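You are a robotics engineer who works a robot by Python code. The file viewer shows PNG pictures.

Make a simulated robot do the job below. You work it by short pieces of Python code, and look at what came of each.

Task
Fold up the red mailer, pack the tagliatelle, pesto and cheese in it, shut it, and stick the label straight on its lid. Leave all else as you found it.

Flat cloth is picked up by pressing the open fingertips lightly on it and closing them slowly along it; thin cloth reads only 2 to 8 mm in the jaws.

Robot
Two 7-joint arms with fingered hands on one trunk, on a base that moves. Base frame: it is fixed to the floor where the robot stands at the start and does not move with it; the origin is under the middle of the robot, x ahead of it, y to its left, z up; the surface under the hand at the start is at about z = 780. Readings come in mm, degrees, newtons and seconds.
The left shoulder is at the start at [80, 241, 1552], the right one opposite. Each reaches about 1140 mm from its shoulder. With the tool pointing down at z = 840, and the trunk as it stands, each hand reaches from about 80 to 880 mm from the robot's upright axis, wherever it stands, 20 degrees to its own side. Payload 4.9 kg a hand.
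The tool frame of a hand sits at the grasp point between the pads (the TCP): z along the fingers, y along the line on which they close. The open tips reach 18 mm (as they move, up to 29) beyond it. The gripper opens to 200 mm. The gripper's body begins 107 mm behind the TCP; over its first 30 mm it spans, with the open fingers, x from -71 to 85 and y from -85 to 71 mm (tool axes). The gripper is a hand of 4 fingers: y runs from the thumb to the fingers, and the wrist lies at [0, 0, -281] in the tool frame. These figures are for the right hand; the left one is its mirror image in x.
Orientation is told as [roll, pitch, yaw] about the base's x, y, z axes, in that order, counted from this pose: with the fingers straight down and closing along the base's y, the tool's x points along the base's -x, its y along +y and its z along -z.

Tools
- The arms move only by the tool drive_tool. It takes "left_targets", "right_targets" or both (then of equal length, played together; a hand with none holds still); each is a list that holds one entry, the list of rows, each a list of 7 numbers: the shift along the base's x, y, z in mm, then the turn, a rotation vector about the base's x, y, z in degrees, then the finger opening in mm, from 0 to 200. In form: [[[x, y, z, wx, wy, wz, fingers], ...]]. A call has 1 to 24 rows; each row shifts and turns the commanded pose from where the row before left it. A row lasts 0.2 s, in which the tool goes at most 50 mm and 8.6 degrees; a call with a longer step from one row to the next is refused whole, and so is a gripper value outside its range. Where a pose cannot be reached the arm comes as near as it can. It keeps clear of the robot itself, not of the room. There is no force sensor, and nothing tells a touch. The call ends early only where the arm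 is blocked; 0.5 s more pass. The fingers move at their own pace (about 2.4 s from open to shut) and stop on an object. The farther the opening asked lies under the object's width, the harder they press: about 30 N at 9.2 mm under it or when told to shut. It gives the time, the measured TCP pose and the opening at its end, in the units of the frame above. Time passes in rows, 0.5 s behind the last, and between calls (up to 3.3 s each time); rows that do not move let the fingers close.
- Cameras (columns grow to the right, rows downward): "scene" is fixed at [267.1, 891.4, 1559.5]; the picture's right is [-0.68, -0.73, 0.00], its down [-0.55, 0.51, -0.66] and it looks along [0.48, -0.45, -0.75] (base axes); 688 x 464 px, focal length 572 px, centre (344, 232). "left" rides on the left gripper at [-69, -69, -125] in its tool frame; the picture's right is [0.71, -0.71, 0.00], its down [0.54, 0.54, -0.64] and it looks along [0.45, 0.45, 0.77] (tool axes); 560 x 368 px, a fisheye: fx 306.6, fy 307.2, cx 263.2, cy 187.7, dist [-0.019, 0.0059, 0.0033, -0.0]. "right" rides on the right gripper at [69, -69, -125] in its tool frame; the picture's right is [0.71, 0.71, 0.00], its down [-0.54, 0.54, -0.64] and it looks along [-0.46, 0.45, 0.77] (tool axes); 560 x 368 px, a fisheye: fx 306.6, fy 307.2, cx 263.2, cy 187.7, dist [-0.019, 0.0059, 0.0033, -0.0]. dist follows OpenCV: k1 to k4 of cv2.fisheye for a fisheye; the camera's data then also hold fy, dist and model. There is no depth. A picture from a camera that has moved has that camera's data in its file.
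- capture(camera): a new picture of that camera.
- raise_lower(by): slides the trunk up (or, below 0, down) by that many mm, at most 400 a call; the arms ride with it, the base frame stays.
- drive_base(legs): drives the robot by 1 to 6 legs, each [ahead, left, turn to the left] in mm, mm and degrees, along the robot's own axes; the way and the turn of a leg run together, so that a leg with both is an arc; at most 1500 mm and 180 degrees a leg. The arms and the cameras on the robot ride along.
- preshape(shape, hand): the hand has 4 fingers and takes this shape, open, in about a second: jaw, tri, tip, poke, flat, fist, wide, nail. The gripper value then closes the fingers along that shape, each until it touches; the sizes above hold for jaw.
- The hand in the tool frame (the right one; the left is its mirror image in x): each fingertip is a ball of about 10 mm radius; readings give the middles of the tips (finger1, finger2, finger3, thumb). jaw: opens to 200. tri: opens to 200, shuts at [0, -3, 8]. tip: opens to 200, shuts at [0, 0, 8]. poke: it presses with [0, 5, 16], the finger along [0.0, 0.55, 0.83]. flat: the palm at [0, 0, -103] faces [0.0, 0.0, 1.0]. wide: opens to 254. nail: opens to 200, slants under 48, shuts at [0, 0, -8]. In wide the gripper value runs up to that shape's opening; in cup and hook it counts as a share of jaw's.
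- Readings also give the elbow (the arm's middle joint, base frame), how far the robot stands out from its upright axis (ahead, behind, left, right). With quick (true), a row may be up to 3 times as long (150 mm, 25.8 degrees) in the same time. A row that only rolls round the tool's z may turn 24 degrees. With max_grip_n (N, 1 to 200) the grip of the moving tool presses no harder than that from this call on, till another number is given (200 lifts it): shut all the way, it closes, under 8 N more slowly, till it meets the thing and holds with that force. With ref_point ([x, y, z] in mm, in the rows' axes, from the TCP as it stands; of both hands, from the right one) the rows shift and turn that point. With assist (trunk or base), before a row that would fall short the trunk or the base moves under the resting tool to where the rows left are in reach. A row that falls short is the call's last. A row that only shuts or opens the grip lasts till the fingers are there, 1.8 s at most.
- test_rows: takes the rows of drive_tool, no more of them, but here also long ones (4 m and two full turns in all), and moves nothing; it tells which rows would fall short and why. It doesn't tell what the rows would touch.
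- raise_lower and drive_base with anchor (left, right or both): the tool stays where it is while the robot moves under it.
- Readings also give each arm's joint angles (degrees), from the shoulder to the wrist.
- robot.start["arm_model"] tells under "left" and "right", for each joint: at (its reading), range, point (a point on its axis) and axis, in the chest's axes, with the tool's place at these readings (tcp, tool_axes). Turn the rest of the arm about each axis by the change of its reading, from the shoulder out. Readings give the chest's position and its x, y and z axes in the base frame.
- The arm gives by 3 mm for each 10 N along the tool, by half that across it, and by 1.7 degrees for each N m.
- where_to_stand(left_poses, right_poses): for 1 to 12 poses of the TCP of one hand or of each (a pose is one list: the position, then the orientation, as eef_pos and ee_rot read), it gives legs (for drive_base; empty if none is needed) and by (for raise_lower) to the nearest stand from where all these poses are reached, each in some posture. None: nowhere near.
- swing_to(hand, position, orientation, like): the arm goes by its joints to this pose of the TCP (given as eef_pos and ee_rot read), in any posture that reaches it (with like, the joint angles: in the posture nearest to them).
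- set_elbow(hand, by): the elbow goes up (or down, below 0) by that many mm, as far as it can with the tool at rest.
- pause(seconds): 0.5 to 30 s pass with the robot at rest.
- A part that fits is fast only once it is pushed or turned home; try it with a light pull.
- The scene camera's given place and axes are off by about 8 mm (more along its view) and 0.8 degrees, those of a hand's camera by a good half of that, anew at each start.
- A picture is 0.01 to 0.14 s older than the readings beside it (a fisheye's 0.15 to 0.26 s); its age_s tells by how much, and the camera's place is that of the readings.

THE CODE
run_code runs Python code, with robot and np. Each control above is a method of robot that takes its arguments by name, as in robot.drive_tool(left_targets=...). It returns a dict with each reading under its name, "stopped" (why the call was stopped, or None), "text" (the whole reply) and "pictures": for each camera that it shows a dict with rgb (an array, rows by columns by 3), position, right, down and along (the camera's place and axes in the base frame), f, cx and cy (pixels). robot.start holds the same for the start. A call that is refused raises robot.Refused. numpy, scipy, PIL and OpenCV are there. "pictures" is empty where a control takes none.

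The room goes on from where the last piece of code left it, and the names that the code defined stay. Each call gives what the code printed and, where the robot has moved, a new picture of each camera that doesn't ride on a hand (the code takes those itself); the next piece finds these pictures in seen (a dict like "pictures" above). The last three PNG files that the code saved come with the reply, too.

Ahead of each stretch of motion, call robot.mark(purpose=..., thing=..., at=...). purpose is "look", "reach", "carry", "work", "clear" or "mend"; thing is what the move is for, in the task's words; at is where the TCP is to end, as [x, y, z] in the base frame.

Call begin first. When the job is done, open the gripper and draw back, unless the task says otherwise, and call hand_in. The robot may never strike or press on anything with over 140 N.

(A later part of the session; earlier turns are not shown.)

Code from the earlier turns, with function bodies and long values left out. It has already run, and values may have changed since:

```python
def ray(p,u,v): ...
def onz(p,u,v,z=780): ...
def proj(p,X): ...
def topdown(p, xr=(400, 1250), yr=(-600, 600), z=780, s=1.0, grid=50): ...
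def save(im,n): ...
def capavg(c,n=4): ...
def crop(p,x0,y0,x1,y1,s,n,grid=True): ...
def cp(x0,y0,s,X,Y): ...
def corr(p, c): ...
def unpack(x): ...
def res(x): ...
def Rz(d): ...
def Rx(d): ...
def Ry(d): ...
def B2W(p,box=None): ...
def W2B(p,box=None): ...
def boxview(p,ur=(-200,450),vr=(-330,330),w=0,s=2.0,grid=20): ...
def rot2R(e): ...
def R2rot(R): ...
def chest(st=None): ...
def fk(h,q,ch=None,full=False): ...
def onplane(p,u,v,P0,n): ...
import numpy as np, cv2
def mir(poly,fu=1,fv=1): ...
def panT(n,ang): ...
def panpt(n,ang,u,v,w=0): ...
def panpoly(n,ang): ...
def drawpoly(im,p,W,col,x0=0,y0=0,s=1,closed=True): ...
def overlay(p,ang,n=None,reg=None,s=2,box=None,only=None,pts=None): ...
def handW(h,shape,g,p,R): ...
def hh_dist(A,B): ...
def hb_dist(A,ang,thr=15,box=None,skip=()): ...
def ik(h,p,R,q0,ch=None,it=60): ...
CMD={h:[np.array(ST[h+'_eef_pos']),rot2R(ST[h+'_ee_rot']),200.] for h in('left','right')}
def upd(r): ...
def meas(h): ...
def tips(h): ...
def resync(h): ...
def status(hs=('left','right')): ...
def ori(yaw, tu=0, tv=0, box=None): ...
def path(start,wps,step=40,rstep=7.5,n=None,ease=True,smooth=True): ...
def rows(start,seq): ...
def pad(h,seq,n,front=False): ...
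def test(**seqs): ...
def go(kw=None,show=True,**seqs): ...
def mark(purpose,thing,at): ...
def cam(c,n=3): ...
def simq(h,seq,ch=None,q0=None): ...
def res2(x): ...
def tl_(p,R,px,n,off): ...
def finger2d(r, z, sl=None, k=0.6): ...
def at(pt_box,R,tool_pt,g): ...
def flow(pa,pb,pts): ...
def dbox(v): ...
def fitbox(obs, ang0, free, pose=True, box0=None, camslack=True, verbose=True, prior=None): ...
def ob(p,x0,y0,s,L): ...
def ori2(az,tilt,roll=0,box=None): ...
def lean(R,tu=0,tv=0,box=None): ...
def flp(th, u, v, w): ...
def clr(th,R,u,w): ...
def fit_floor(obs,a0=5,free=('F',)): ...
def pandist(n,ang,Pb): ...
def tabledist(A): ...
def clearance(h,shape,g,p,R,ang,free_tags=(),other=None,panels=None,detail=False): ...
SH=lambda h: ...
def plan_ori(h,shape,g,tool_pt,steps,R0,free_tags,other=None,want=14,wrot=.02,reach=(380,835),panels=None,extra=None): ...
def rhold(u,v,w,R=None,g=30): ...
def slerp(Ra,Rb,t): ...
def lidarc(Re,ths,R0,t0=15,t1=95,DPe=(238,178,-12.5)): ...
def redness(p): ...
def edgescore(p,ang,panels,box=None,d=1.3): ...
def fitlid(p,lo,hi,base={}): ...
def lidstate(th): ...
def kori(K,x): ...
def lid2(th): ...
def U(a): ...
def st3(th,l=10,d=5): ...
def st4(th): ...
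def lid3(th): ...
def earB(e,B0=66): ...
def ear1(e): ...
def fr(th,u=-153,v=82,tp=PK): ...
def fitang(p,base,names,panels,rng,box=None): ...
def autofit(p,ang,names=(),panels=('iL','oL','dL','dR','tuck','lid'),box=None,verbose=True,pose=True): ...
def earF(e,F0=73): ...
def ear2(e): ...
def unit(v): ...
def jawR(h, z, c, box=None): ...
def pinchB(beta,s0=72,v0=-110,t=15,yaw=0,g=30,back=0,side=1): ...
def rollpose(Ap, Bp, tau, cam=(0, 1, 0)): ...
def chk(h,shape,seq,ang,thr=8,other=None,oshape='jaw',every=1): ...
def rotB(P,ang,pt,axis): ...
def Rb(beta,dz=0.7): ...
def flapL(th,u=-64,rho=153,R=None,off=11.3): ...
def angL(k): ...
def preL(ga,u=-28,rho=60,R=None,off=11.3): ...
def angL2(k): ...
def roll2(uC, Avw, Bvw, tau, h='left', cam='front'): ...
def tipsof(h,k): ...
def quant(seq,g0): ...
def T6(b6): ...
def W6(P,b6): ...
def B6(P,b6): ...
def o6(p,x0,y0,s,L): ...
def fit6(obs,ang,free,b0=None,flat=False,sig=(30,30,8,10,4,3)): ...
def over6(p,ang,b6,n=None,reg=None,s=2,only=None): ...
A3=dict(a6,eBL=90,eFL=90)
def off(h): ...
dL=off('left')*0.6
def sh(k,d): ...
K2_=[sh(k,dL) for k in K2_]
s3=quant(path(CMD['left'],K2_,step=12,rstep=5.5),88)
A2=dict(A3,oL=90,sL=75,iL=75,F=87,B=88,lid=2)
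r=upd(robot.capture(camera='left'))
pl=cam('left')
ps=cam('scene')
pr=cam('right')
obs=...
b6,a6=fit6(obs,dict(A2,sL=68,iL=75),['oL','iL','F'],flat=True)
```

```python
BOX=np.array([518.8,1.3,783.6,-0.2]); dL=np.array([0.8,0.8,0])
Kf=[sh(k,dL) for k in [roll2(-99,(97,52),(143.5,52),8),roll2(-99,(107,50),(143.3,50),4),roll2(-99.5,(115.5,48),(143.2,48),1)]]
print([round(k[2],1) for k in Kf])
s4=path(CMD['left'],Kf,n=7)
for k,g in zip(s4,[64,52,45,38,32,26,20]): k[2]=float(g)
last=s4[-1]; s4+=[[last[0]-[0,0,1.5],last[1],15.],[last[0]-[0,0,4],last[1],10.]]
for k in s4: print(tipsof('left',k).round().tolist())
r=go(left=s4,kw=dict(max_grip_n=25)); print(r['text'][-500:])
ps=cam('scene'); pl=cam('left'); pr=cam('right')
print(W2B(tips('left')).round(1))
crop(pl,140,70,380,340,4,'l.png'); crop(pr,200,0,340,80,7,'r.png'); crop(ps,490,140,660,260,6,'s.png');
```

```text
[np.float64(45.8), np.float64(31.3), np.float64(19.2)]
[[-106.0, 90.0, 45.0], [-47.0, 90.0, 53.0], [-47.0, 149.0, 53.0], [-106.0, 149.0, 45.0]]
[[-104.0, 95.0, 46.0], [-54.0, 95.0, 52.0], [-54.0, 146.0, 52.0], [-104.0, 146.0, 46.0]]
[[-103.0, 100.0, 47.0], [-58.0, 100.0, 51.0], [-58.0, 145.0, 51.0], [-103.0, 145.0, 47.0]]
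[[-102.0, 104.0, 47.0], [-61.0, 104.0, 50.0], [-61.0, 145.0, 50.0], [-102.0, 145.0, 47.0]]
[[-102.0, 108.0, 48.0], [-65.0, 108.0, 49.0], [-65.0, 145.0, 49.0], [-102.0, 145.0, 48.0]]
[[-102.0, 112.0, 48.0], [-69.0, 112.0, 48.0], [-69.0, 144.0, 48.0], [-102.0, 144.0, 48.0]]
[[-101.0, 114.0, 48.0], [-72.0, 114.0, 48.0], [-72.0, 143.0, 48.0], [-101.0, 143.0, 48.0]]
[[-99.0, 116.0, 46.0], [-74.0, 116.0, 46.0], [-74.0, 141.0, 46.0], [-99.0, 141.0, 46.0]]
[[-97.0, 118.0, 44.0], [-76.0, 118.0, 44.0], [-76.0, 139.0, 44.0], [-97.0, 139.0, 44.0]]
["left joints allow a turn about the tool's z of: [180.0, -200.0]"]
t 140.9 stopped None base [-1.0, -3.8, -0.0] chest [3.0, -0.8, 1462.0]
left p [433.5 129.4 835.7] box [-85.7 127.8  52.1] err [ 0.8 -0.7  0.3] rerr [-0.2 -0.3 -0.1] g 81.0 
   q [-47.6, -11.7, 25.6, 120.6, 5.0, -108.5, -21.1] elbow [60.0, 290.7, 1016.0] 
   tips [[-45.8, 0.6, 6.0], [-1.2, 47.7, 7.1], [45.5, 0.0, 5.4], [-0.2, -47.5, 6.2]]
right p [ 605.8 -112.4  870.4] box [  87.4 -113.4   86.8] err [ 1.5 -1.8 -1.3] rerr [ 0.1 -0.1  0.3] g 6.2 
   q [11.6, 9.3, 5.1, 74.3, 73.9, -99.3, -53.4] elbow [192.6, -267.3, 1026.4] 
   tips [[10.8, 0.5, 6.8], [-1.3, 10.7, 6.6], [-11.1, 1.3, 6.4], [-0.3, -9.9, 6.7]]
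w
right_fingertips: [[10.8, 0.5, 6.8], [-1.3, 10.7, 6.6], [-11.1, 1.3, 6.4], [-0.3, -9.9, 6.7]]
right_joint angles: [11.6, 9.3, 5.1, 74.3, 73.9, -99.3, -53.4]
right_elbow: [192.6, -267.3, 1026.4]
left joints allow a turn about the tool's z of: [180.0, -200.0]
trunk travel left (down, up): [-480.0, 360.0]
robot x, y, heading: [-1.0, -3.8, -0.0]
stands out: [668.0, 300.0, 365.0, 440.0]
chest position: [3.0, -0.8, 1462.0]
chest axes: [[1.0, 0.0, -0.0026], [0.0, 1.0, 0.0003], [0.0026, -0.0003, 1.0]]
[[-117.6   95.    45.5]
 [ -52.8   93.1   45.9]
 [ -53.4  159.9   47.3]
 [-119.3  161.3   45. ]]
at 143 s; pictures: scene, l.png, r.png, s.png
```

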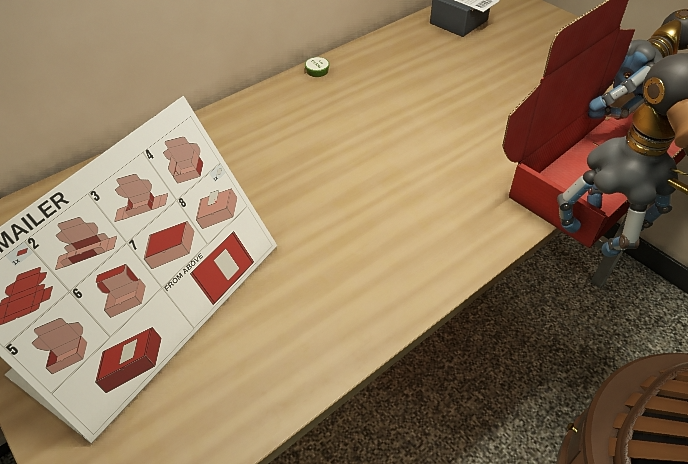

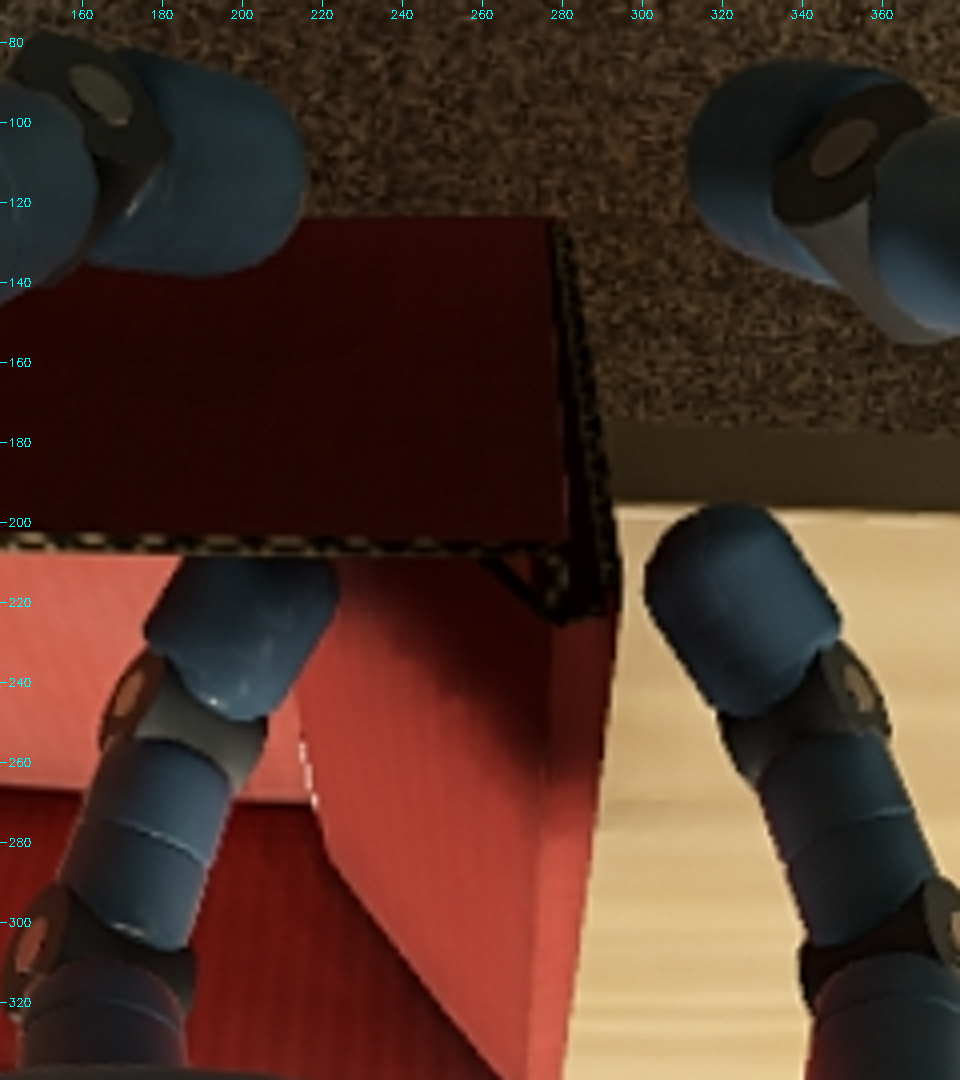

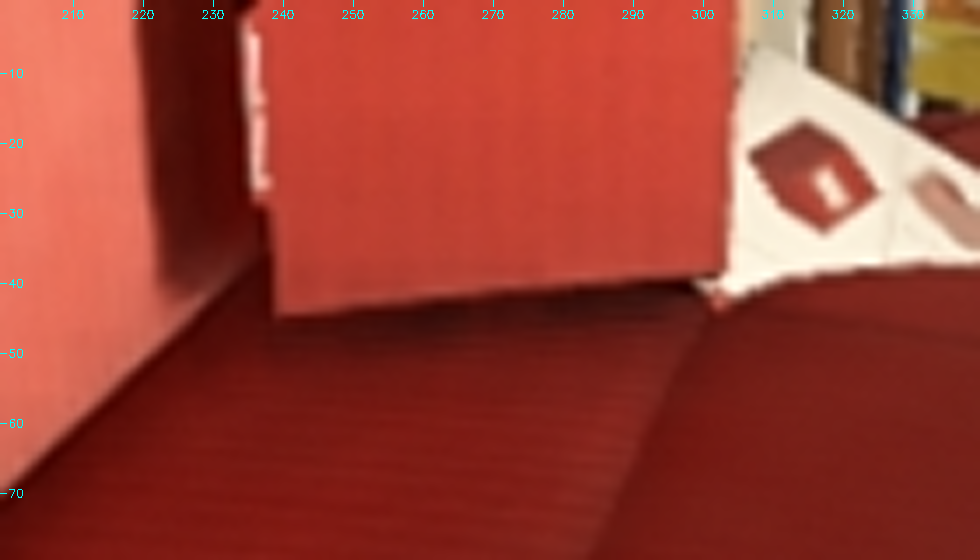

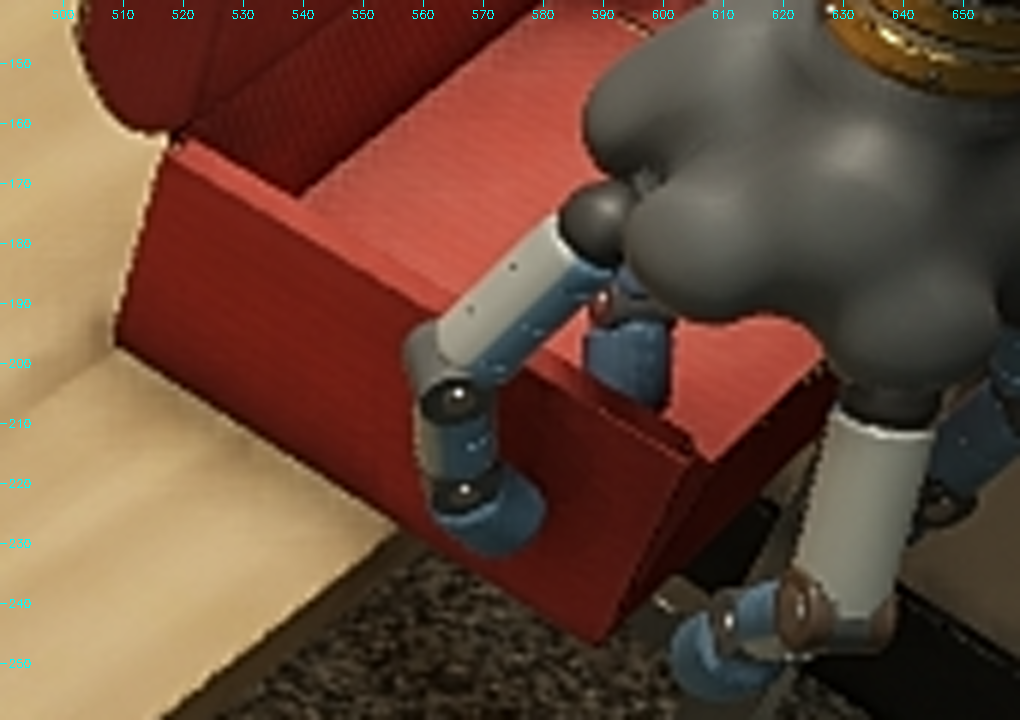

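```python
c=CMD['left']
mark('work','left side wall of the mailer',c[0])
r=go(left=[[c[0]+[0,1,0],c[1],88.],[c[0]+[0,1,0],c[1],8.]],kw=dict(max_grip_n=25))
ps=cam('scene'); pl=cam('left'); pr=cam('right')
print(W2B(tips('left')).round(1))
crop(pl,140,70,380,340,4,'l.png'); crop(pr,200,0,340,80,7,'r.png'); crop(ps,490,140,660,260,6,'s.png');
```

```text
["left joints allow a turn about the tool's z of: [180.0, -200.0]"]
t 145.7 stopped None base [-1.0, -3.8, -0.0] chest [3.1, -0.7, 1462.0]
left p [433.8 131.7 834.9] box [-85.5 130.1  51.3] err [ 1.1  0.6 -0.5] rerr [-0.2 -0.2 -0.2] g 31.0 
   q [-47.5, -11.9, 25.7, 120.5, 5.1, -108.4, -21.3] elbow [55.7, 297.4, 1017.6] 
   tips [[-9.9, 0.2, 1.9], [-2.8, 29.2, 1.0], [14.2, -3.3, 4.1], [-0.8, -11.0, 2.3]]
right p [ 606.9 -113.7  870.3] box [  88.5 -114.7   86.7] err [ 2.6 -3.1 -1.4] rerr [ 0.1 -0.4  0.5] g 6.6 
   q [11.8, 9.4, 5.2, 74.1, 73.9, -99.5, -53.8] elbow [190.2, -267.8, 1028.8] 
   tips [[10.8, 0.5, 6.8], [-1.3, 10.7, 6.6], [-11.1, 1.3, 6.4], [-0.3, -9.9, 6.7]]
[[-92.3 123.   49.3]
 [-66.9 107.4  50.8]
 [-77.6 142.4  47.3]
 [-93.7 137.3  48.8]]
at 146 s; pictures: scene, l.png, r.png, s.png
```

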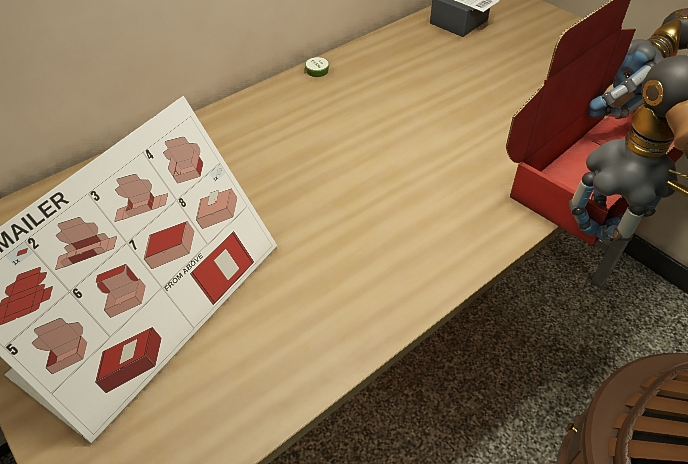

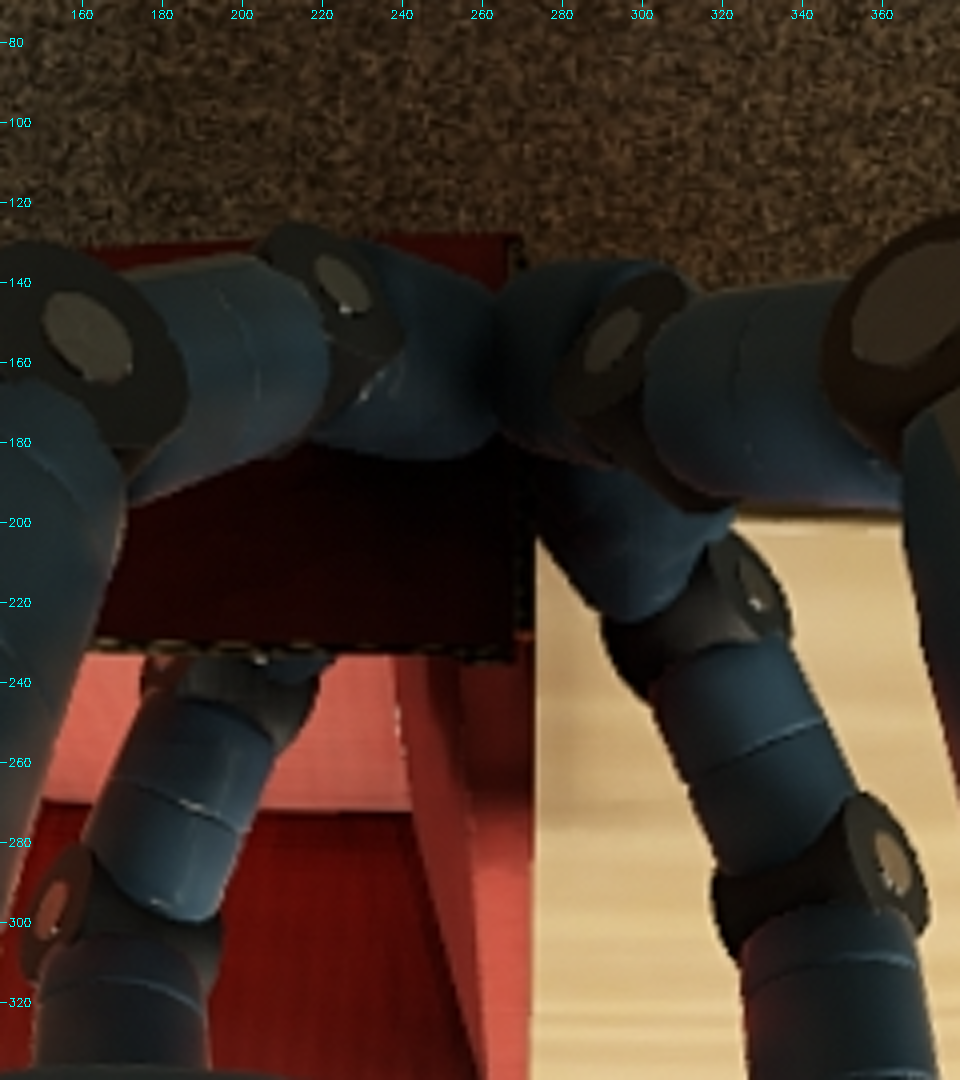

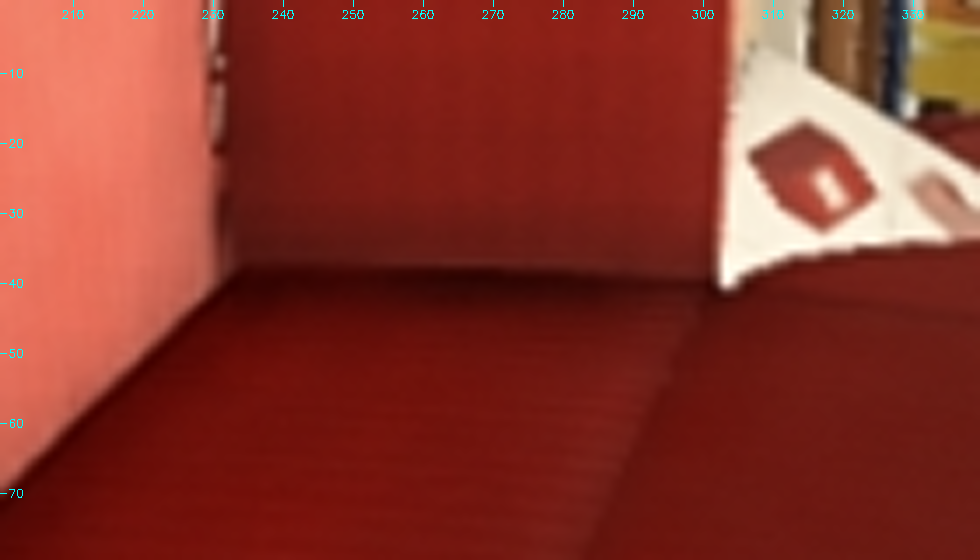

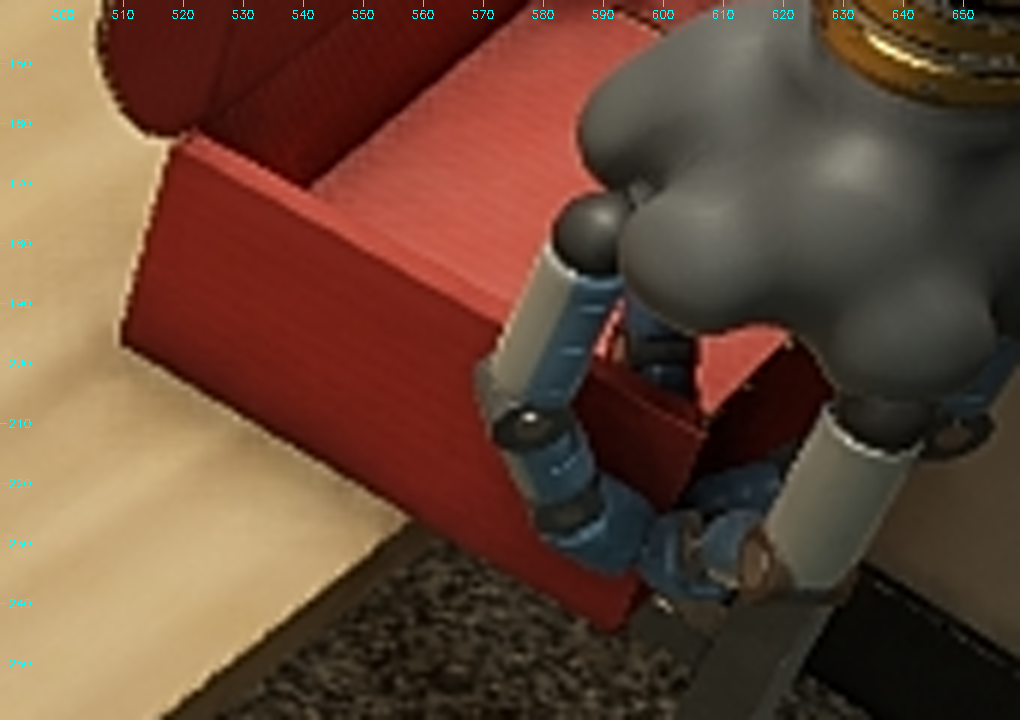

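```python
c=CMD['left']; p0=c[0].copy(); R_=c[1]
s5=[[p0,R_,58.],[p0+[0,-2,-8],R_,58.],[p0+[0,-3,-20],R_,58.],[p0+[0,-2,-27],R_,58.],[p0+[0,-1,-27],R_,58.],[p0+[0,-1,-27],R_,8.]]
r=go(left=s5,kw=dict(max_grip_n=30))
ps=cam('scene'); pl=cam('left'); pr=cam('right')
print(W2B(tips('left')).round(1))
crop(pl,140,70,380,340,4,'l.png'); crop(pr,200,0,340,80,7,'r.png'); crop(ps,490,140,660,260,6,'s.png');
```

```text
["left joints allow a turn about the tool's z of: [180.0, -200.0]"]
t 153.5 stopped None base [-1.0, -3.8, -0.0] chest [3.1, -0.6, 1461.9]
left p [433.1 129.7 808.6] box [-86.1 128.1  25. ] err [ 0.4 -0.4  0.2] rerr [-0.1 -0.2 -0. ] g 27.9 
   q [-47.4, -12.6, 24.8, 117.3, 5.0, -104.6, -20.7] elbow [51.5, 298.4, 1015.9] 
   tips [[-11.7, 1.1, 5.7], [-1.0, 50.3, 7.0], [28.4, -1.4, 6.9], [0.4, -10.2, 6.1]]
right p [ 607.9 -111.9  870.9] box [  89.5 -112.9   87.3] err [ 3.6 -1.3 -0.8] rerr [ 0.2 -0.   0.3] g 6.5 
   q [11.7, 9.3, 5.2, 74.4, 73.9, -99.3, -53.4] elbow [189.3, -267.8, 1025.3] 
   tips [[10.8, 0.5, 6.8], [-1.3, 10.7, 6.6], [-11.1, 1.3, 6.4], [0.2, -11.6, 7.7]]
[[-93.5 119.   19.2]
 [-51.2  91.8  18.8]
 [-66.9 149.2  18.5]
 [-92.9 135.6  18.7]]
at 154 s; pictures: scene, l.png, r.png, s.png
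```

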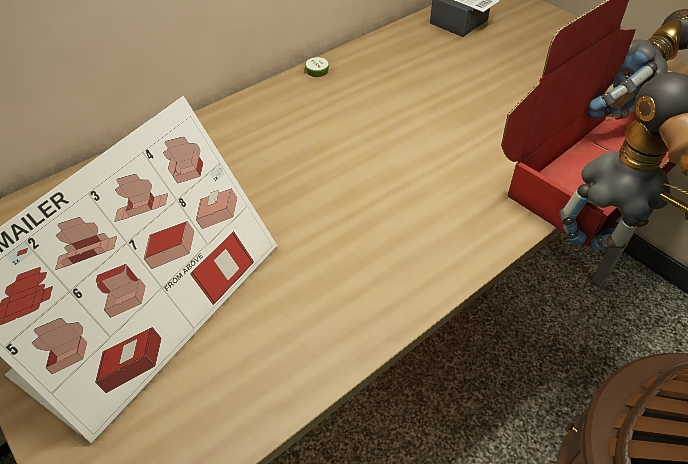

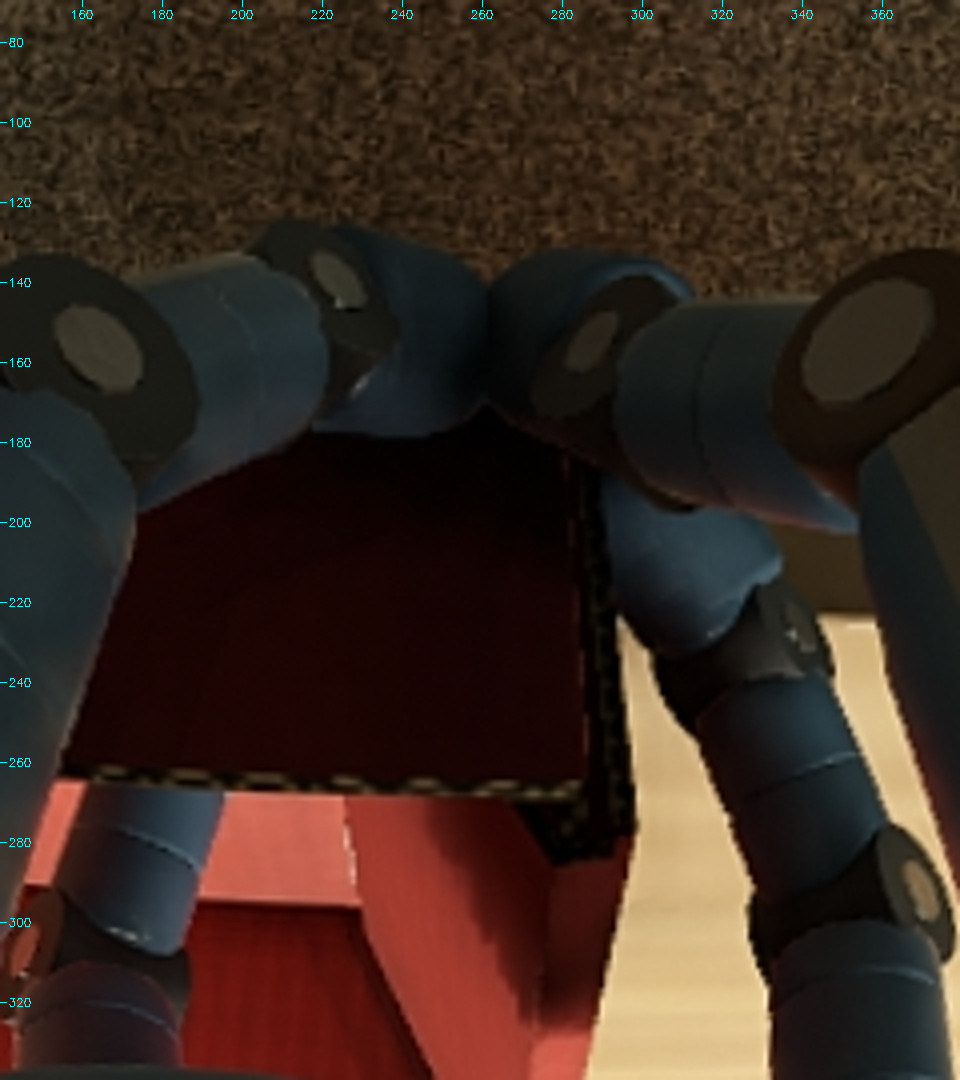

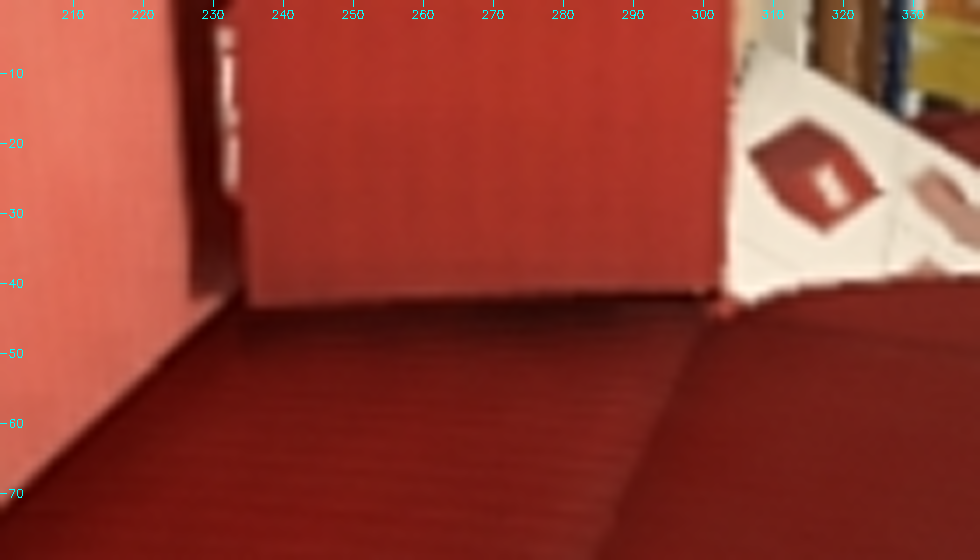

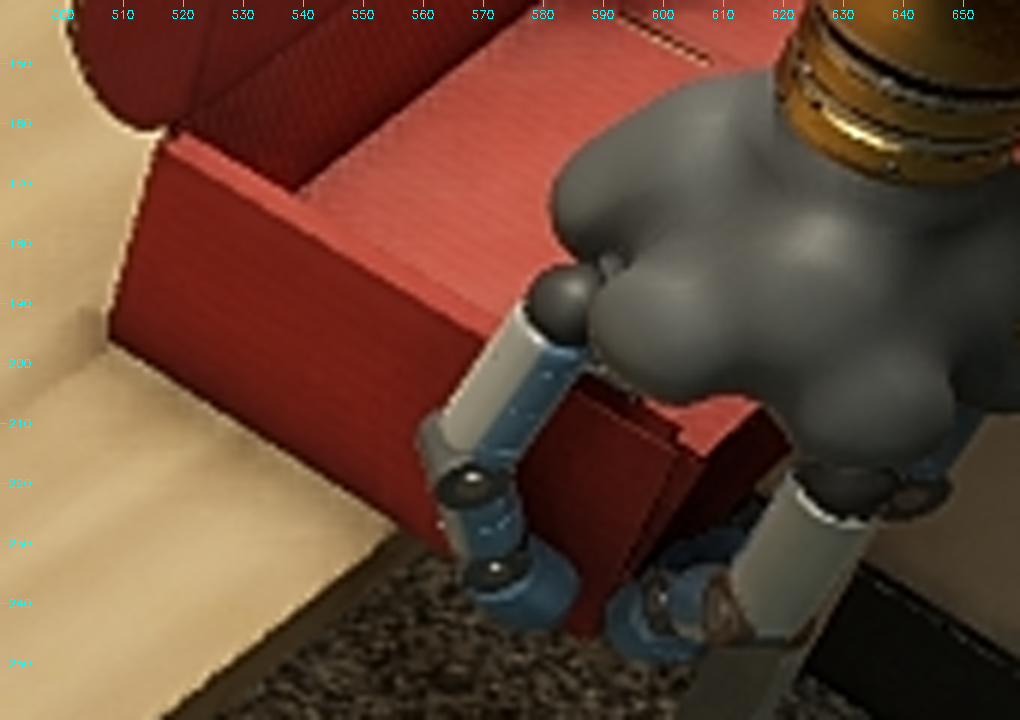

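```python
c=CMD['left']; p0=c[0].copy(); R_=c[1]
s5=[[p0,R_,44.],[p0+[5,2,1],R_,44.],[p0+[11,4,3],R_,44.],[p0+[11,4,3],R_,44.],[p0+[11,4,3],R_,8.]]
r=go(left=s5,kw=dict(max_grip_n=40))
ps=cam('scene'); pl=cam('left'); pr=cam('right')
print(W2B(tips('left')).round(1))
crop(pl,140,70,380,340,4,'l.png'); crop(pr,200,0,340,80,7,'r.png'); crop(ps,490,140,660,260,6,'s.png');
```

```text
["left joints allow a turn about the tool's z of: [180.0, -200.0]"]
t 160.9 stopped None base [-1.0, -3.8, -0.0] chest [3.3, -0.7, 1461.9]
left p [445.1 135.6 811. ] box [-74.2 134.   27.4] err [ 1.4  1.5 -0.4] rerr [-0.2 -0.1 -0.4] g 32.9 
   q [-46.8, -11.4, 26.1, 116.6, 4.9, -105.1, -22.9] elbow [59.4, 289.0, 1017.4] 
   tips [[-9.6, 1.2, 1.8], [-4.9, 27.6, 0.3], [15.8, -6.3, 2.0], [-0.1, -8.5, -0.7]]
right p [ 607.2 -113.7  870.5] box [  88.8 -114.7   86.9] err [ 2.9 -3.1 -1.2] rerr [ 0.2 -0.2  0.3] g 6.5 
   q [11.8, 9.4, 5.3, 74.3, 73.9, -99.3, -53.6] elbow [190.0, -267.5, 1027.3] 
   tips [[10.2, -1.0, 6.7], [-1.3, 10.7, 6.6], [-11.1, 1.3, 6.4], [-0.7, -9.9, 6.9]]
[[-80.1 126.4  25.5]
 [-58.3 110.9  27.5]
 [-67.3 149.6  25.5]
 [-80.2 140.   28. ]]
at 161 s; pictures: scene, l.png, r.png, s.png
```

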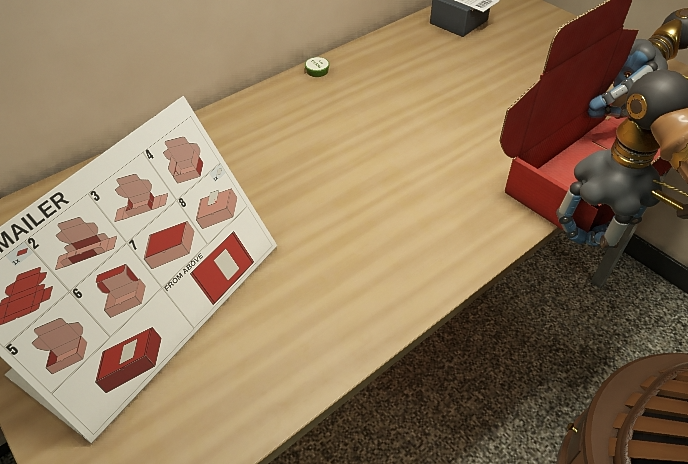

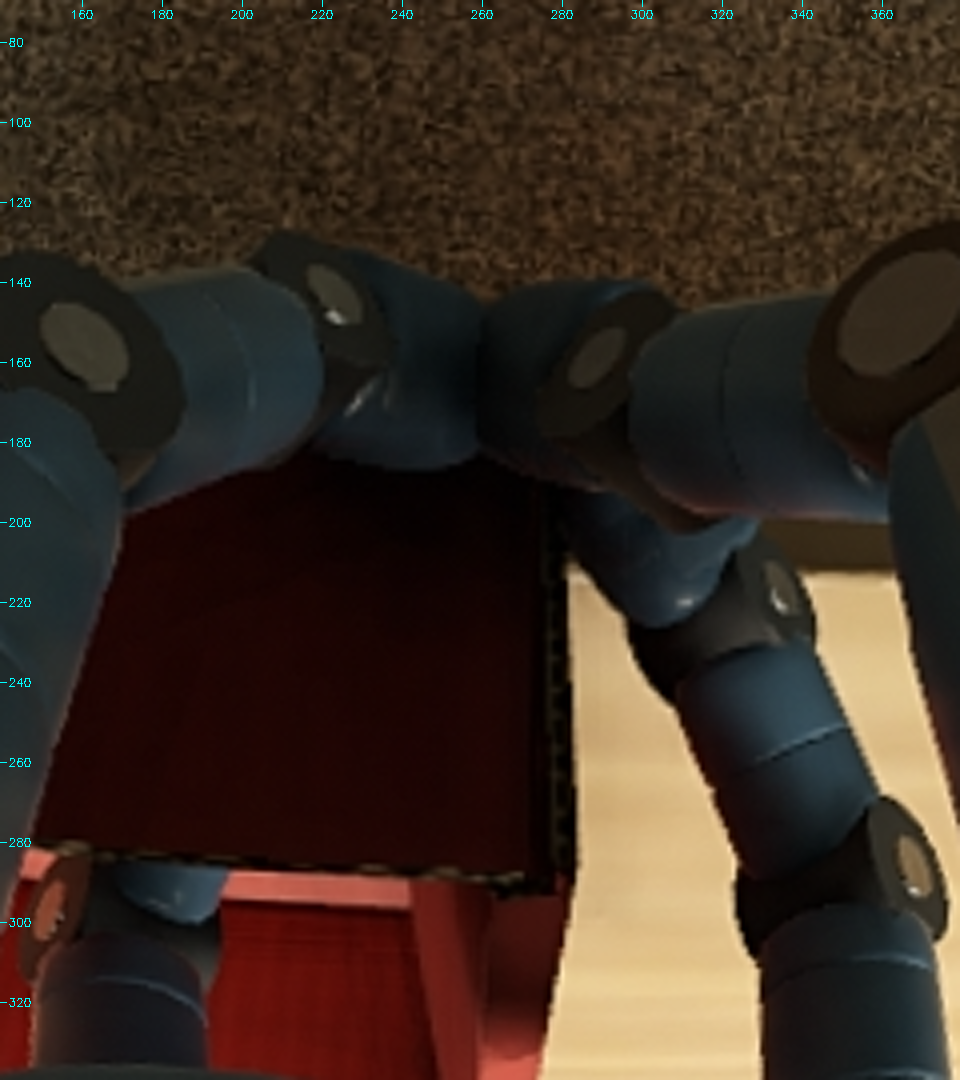

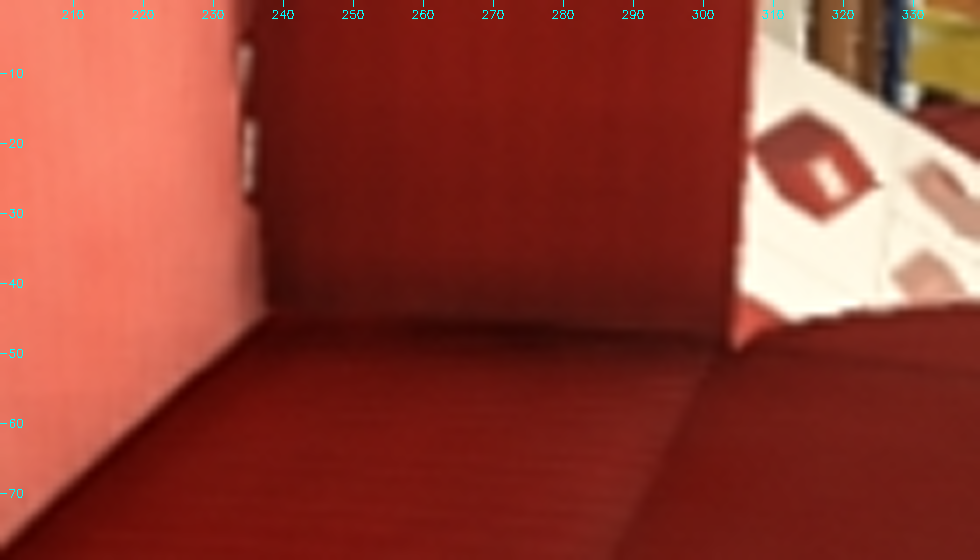

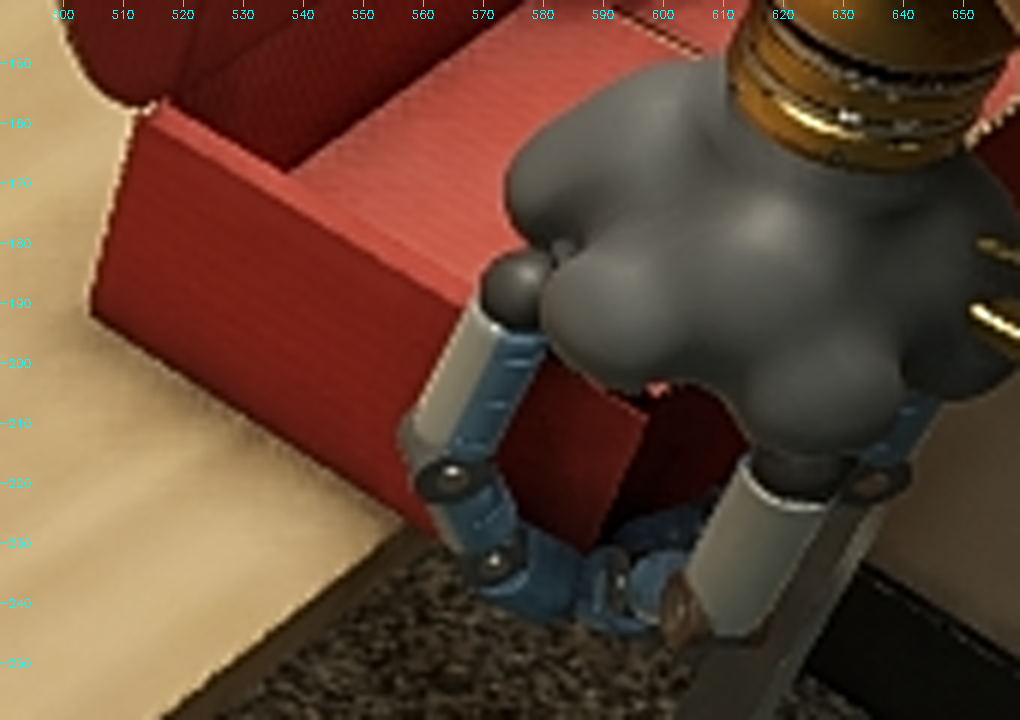

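```python
c=CMD['left']; p0=c[0].copy(); R_=c[1]
r=go(left=[[p0,R_,4.],[p0,R_,4.],[p0,R_,4.],[p0,R_,4.]],kw=dict(max_grip_n=75)); 
print([l for l in r['text'].split('\n') if not l.startswith(('left_','right_'))])
ps=cam('scene'); pl=cam('left'); pr=cam('right')
print(W2B(tips('left')).round(1))
crop(pl,140,70,380,368,4,'l.png'); crop(pr,200,0,340,80,7,'r.png'); crop(ps,490,140,660,260,6,'s.png');
```

```text
["left joints allow a turn about the tool's z of: [180.0, -200.0]"]
t 162.6 stopped None base [-1.0, -3.8, -0.0] chest [3.3, -0.7, 1461.9]
left p [445.6 135.7 811.5] box [-73.7 134.1  27.9] err [1.9 1.6 0.1] rerr [-0.1  0.  -0. ] g 28.5 
   q [-46.8, -11.2, 26.1, 116.5, 4.8, -105.3, -22.6] elbow [57.6, 286.5, 1015.0] 
   tips [[-6.0, 6.3, 1.6], [2.4, 22.0, -1.9], [9.9, -9.4, -1.0], [0.6, -4.8, 0.1]]
right p [ 607.2 -113.9  870.4] box [  88.8 -114.9   86.8] err [ 2.9 -3.3 -1.3] rerr [ 0.  -0.2  0.1] g 6.5 
   q [11.8, 9.3, 5.3, 74.4, 73.9, -99.2, -53.6] elbow [190.0, -267.5, 1027.3] 
   tips [[10.2, -1.0, 6.7], [-1.3, 10.7, 6.6], [-11.1, 1.3, 6.4], [-0.2, -10.8, 6.6]]
['time_s: 162.6', "left joints allow a turn about the tool's z of: [180.0, -200.0]", 'trunk travel left (down, up): [-480.0, 360.0]', 'robot x, y, heading: [-1.0, -3.8, -0.0]', 'stands out: [669.0, 300.0, 362.0, 442.0]', 'chest position: [3.3, -0.7, 1461.9]', 'chest axes: [[1.0, 0.0, -0.0027], [0.0, 1.0, 0.0003], [0.0027, -0.0003, 1.0]]']
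[[-73.4 125.4  26.3]
 [-56.5 120.3  30.1]
 [-73.3 147.8  28.9]
 [-76.6 138.   27.7]]
at 165 s; pictures: scene, l.png, r.png, s.png
```

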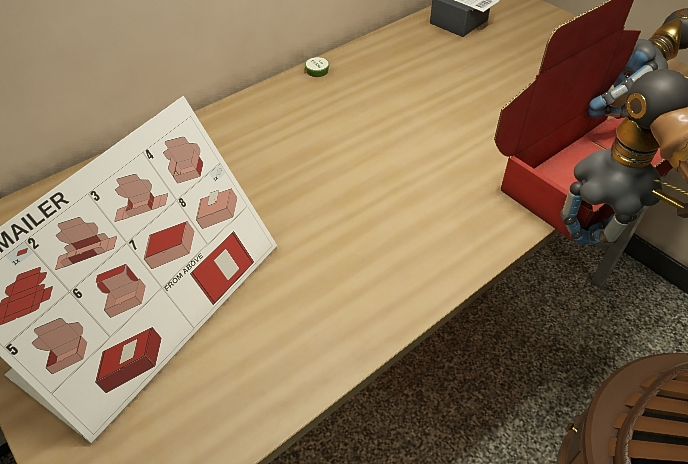

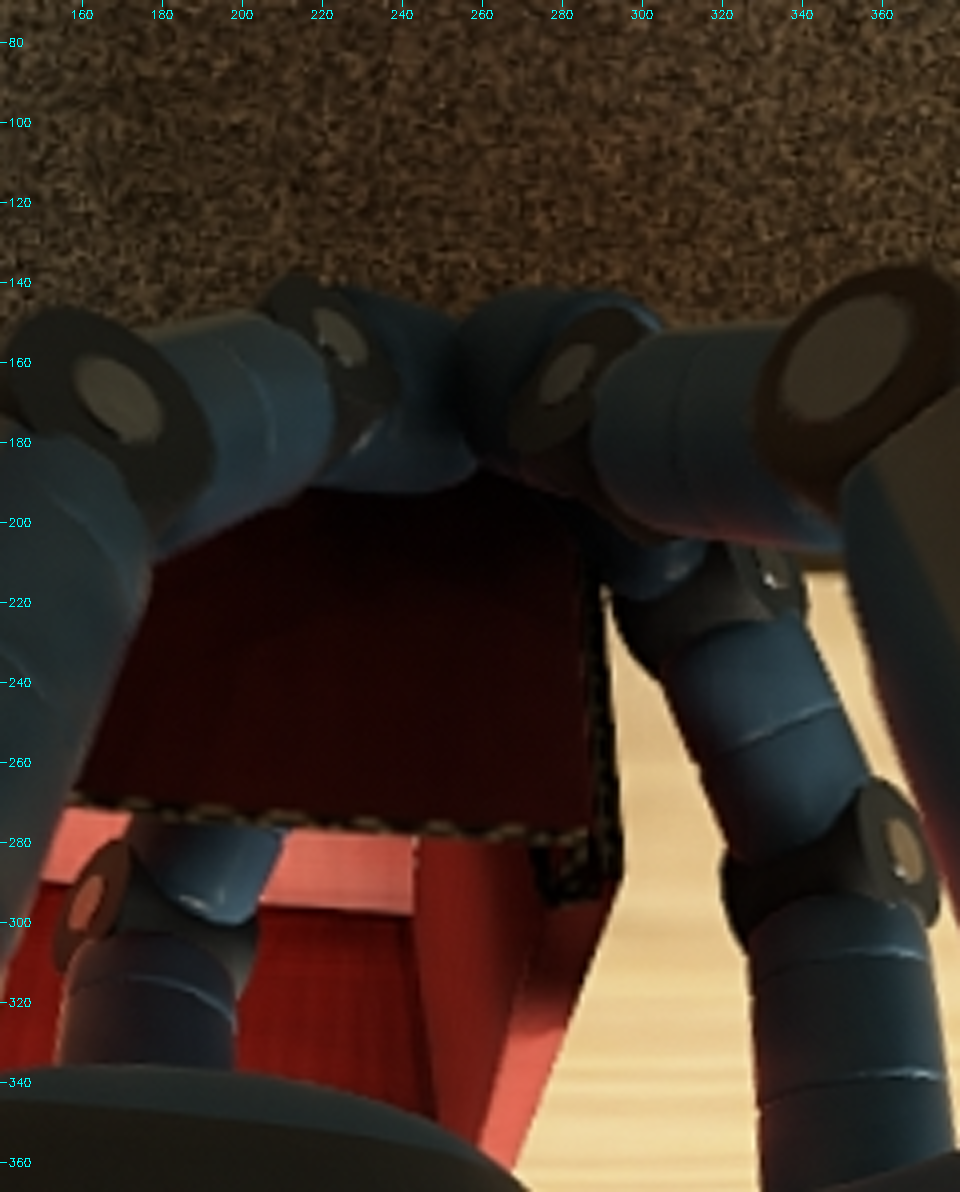

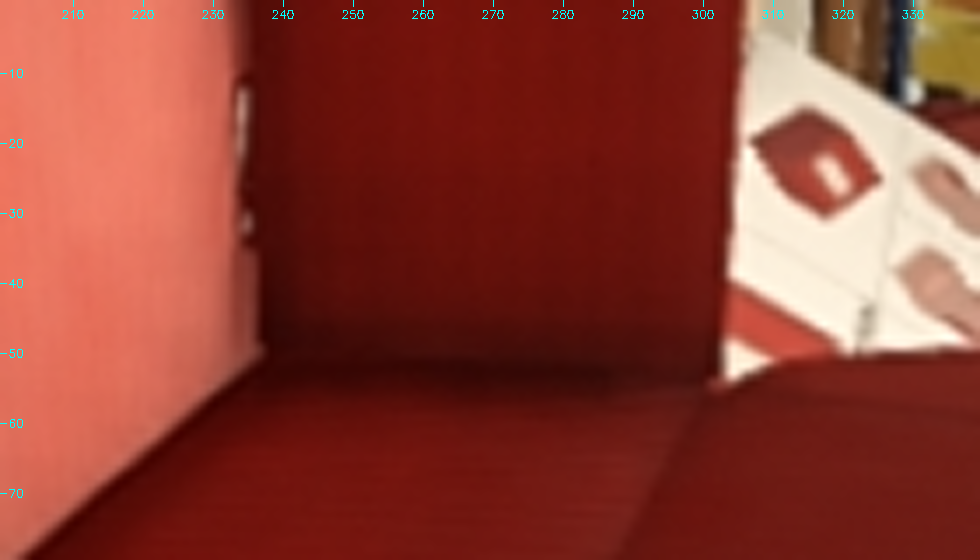

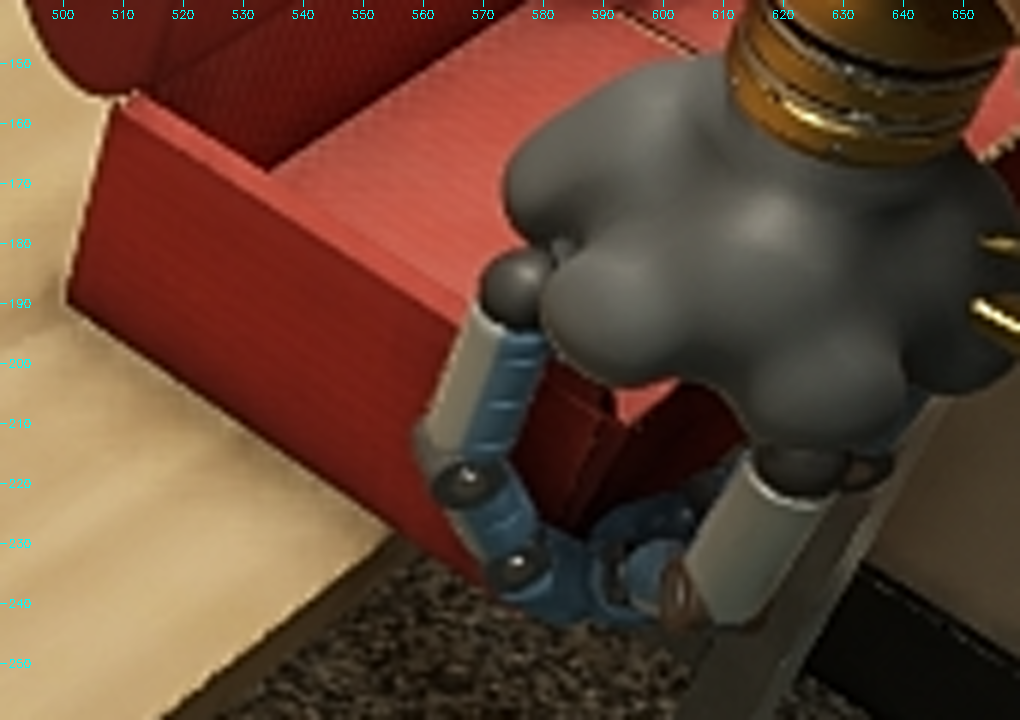

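```python
obs=o6(pl,140,70,4,[('oL',(-86.5,216,-2),622,885),('iL',(-83,222,-2),548,903),('oL',[(-86.5,216,-2),(86.5,216,-2)],515,1165),('iL',[(-83,222,-2),(83,222,-2)],478,1148),('iL',(80,303,-2),413,915),('iL',[(80,303,-2),(-80,303,-2)],416,850),('iL',[(80,303,-2),(83,222,-2)],438,1115),('F',[(-168,130,-1),(-168,10,-1)],100,800),('F',[(-168,130,-1),(-168,10,-1)],560,840),('oL',[(-86.5,132,-2),(-86.5,216,-2)],610,650),('floor',[(86,130,0),(86,0,0)],250,900)])\
 +o6(ps,490,140,6,[('oL',(86.5,216,-2),125,108),('oL',(86.5,132,-2),66,303),('oL',[(86.5,132,-2),(-86.5,132,-2)],480,585),('oL',(-86.5,216,-2),613,418),('floor',(31,-126.5,0),700,55)])\
 +o6(pr,200,0,7,[('iL',(80,303,-2),262,352),('iL',(83,222,-2),718,380)])
b6,a6=fit6(obs,dict(A2,sL=85,iL=85),['oL','iL','F'])
over6(pl,a6,b6,'l.png',reg=(140,70,380,368),s=4); over6(pr,a6,b6,'r.png',reg=(200,0,340,80),s=7);over6(ps,a6,b6,'s.png',reg=(440,40,688,260),s=4)
print(B6(tips('left'),b6).round(1), B6(tips('right'),b6).round(1))
```

```text
b6 [530.12   6.89 783.3   -5.13   0.05   0.93] sd [1.1  1.5  1.43 0.35 0.61 0.27] {'oL': (88.3, 1.5), 'iL': (88.8, 1.3), 'F': (86.4, 0.8)} res [3.  2.8 1.3 1.4 1.1 0.4 0.8 0.7 0.7 0.3 0.4 1.1 0.8 0.6 1.9 0.8 1.8 0.3]
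[[-95.1 112.1  25. ]
 [-77.8 108.4  29.1]
 [-97.  134.4  27.5]
 [-99.4 124.3  26.3]] [[  78.3 -105.2   93.3]
 [  94.7 -105.4   93.5]
 [  95.  -108.9   80.4]
 [  78.7 -108.7   79.4]]
at 165 s; pictures: l.png, r.png, s.png
```

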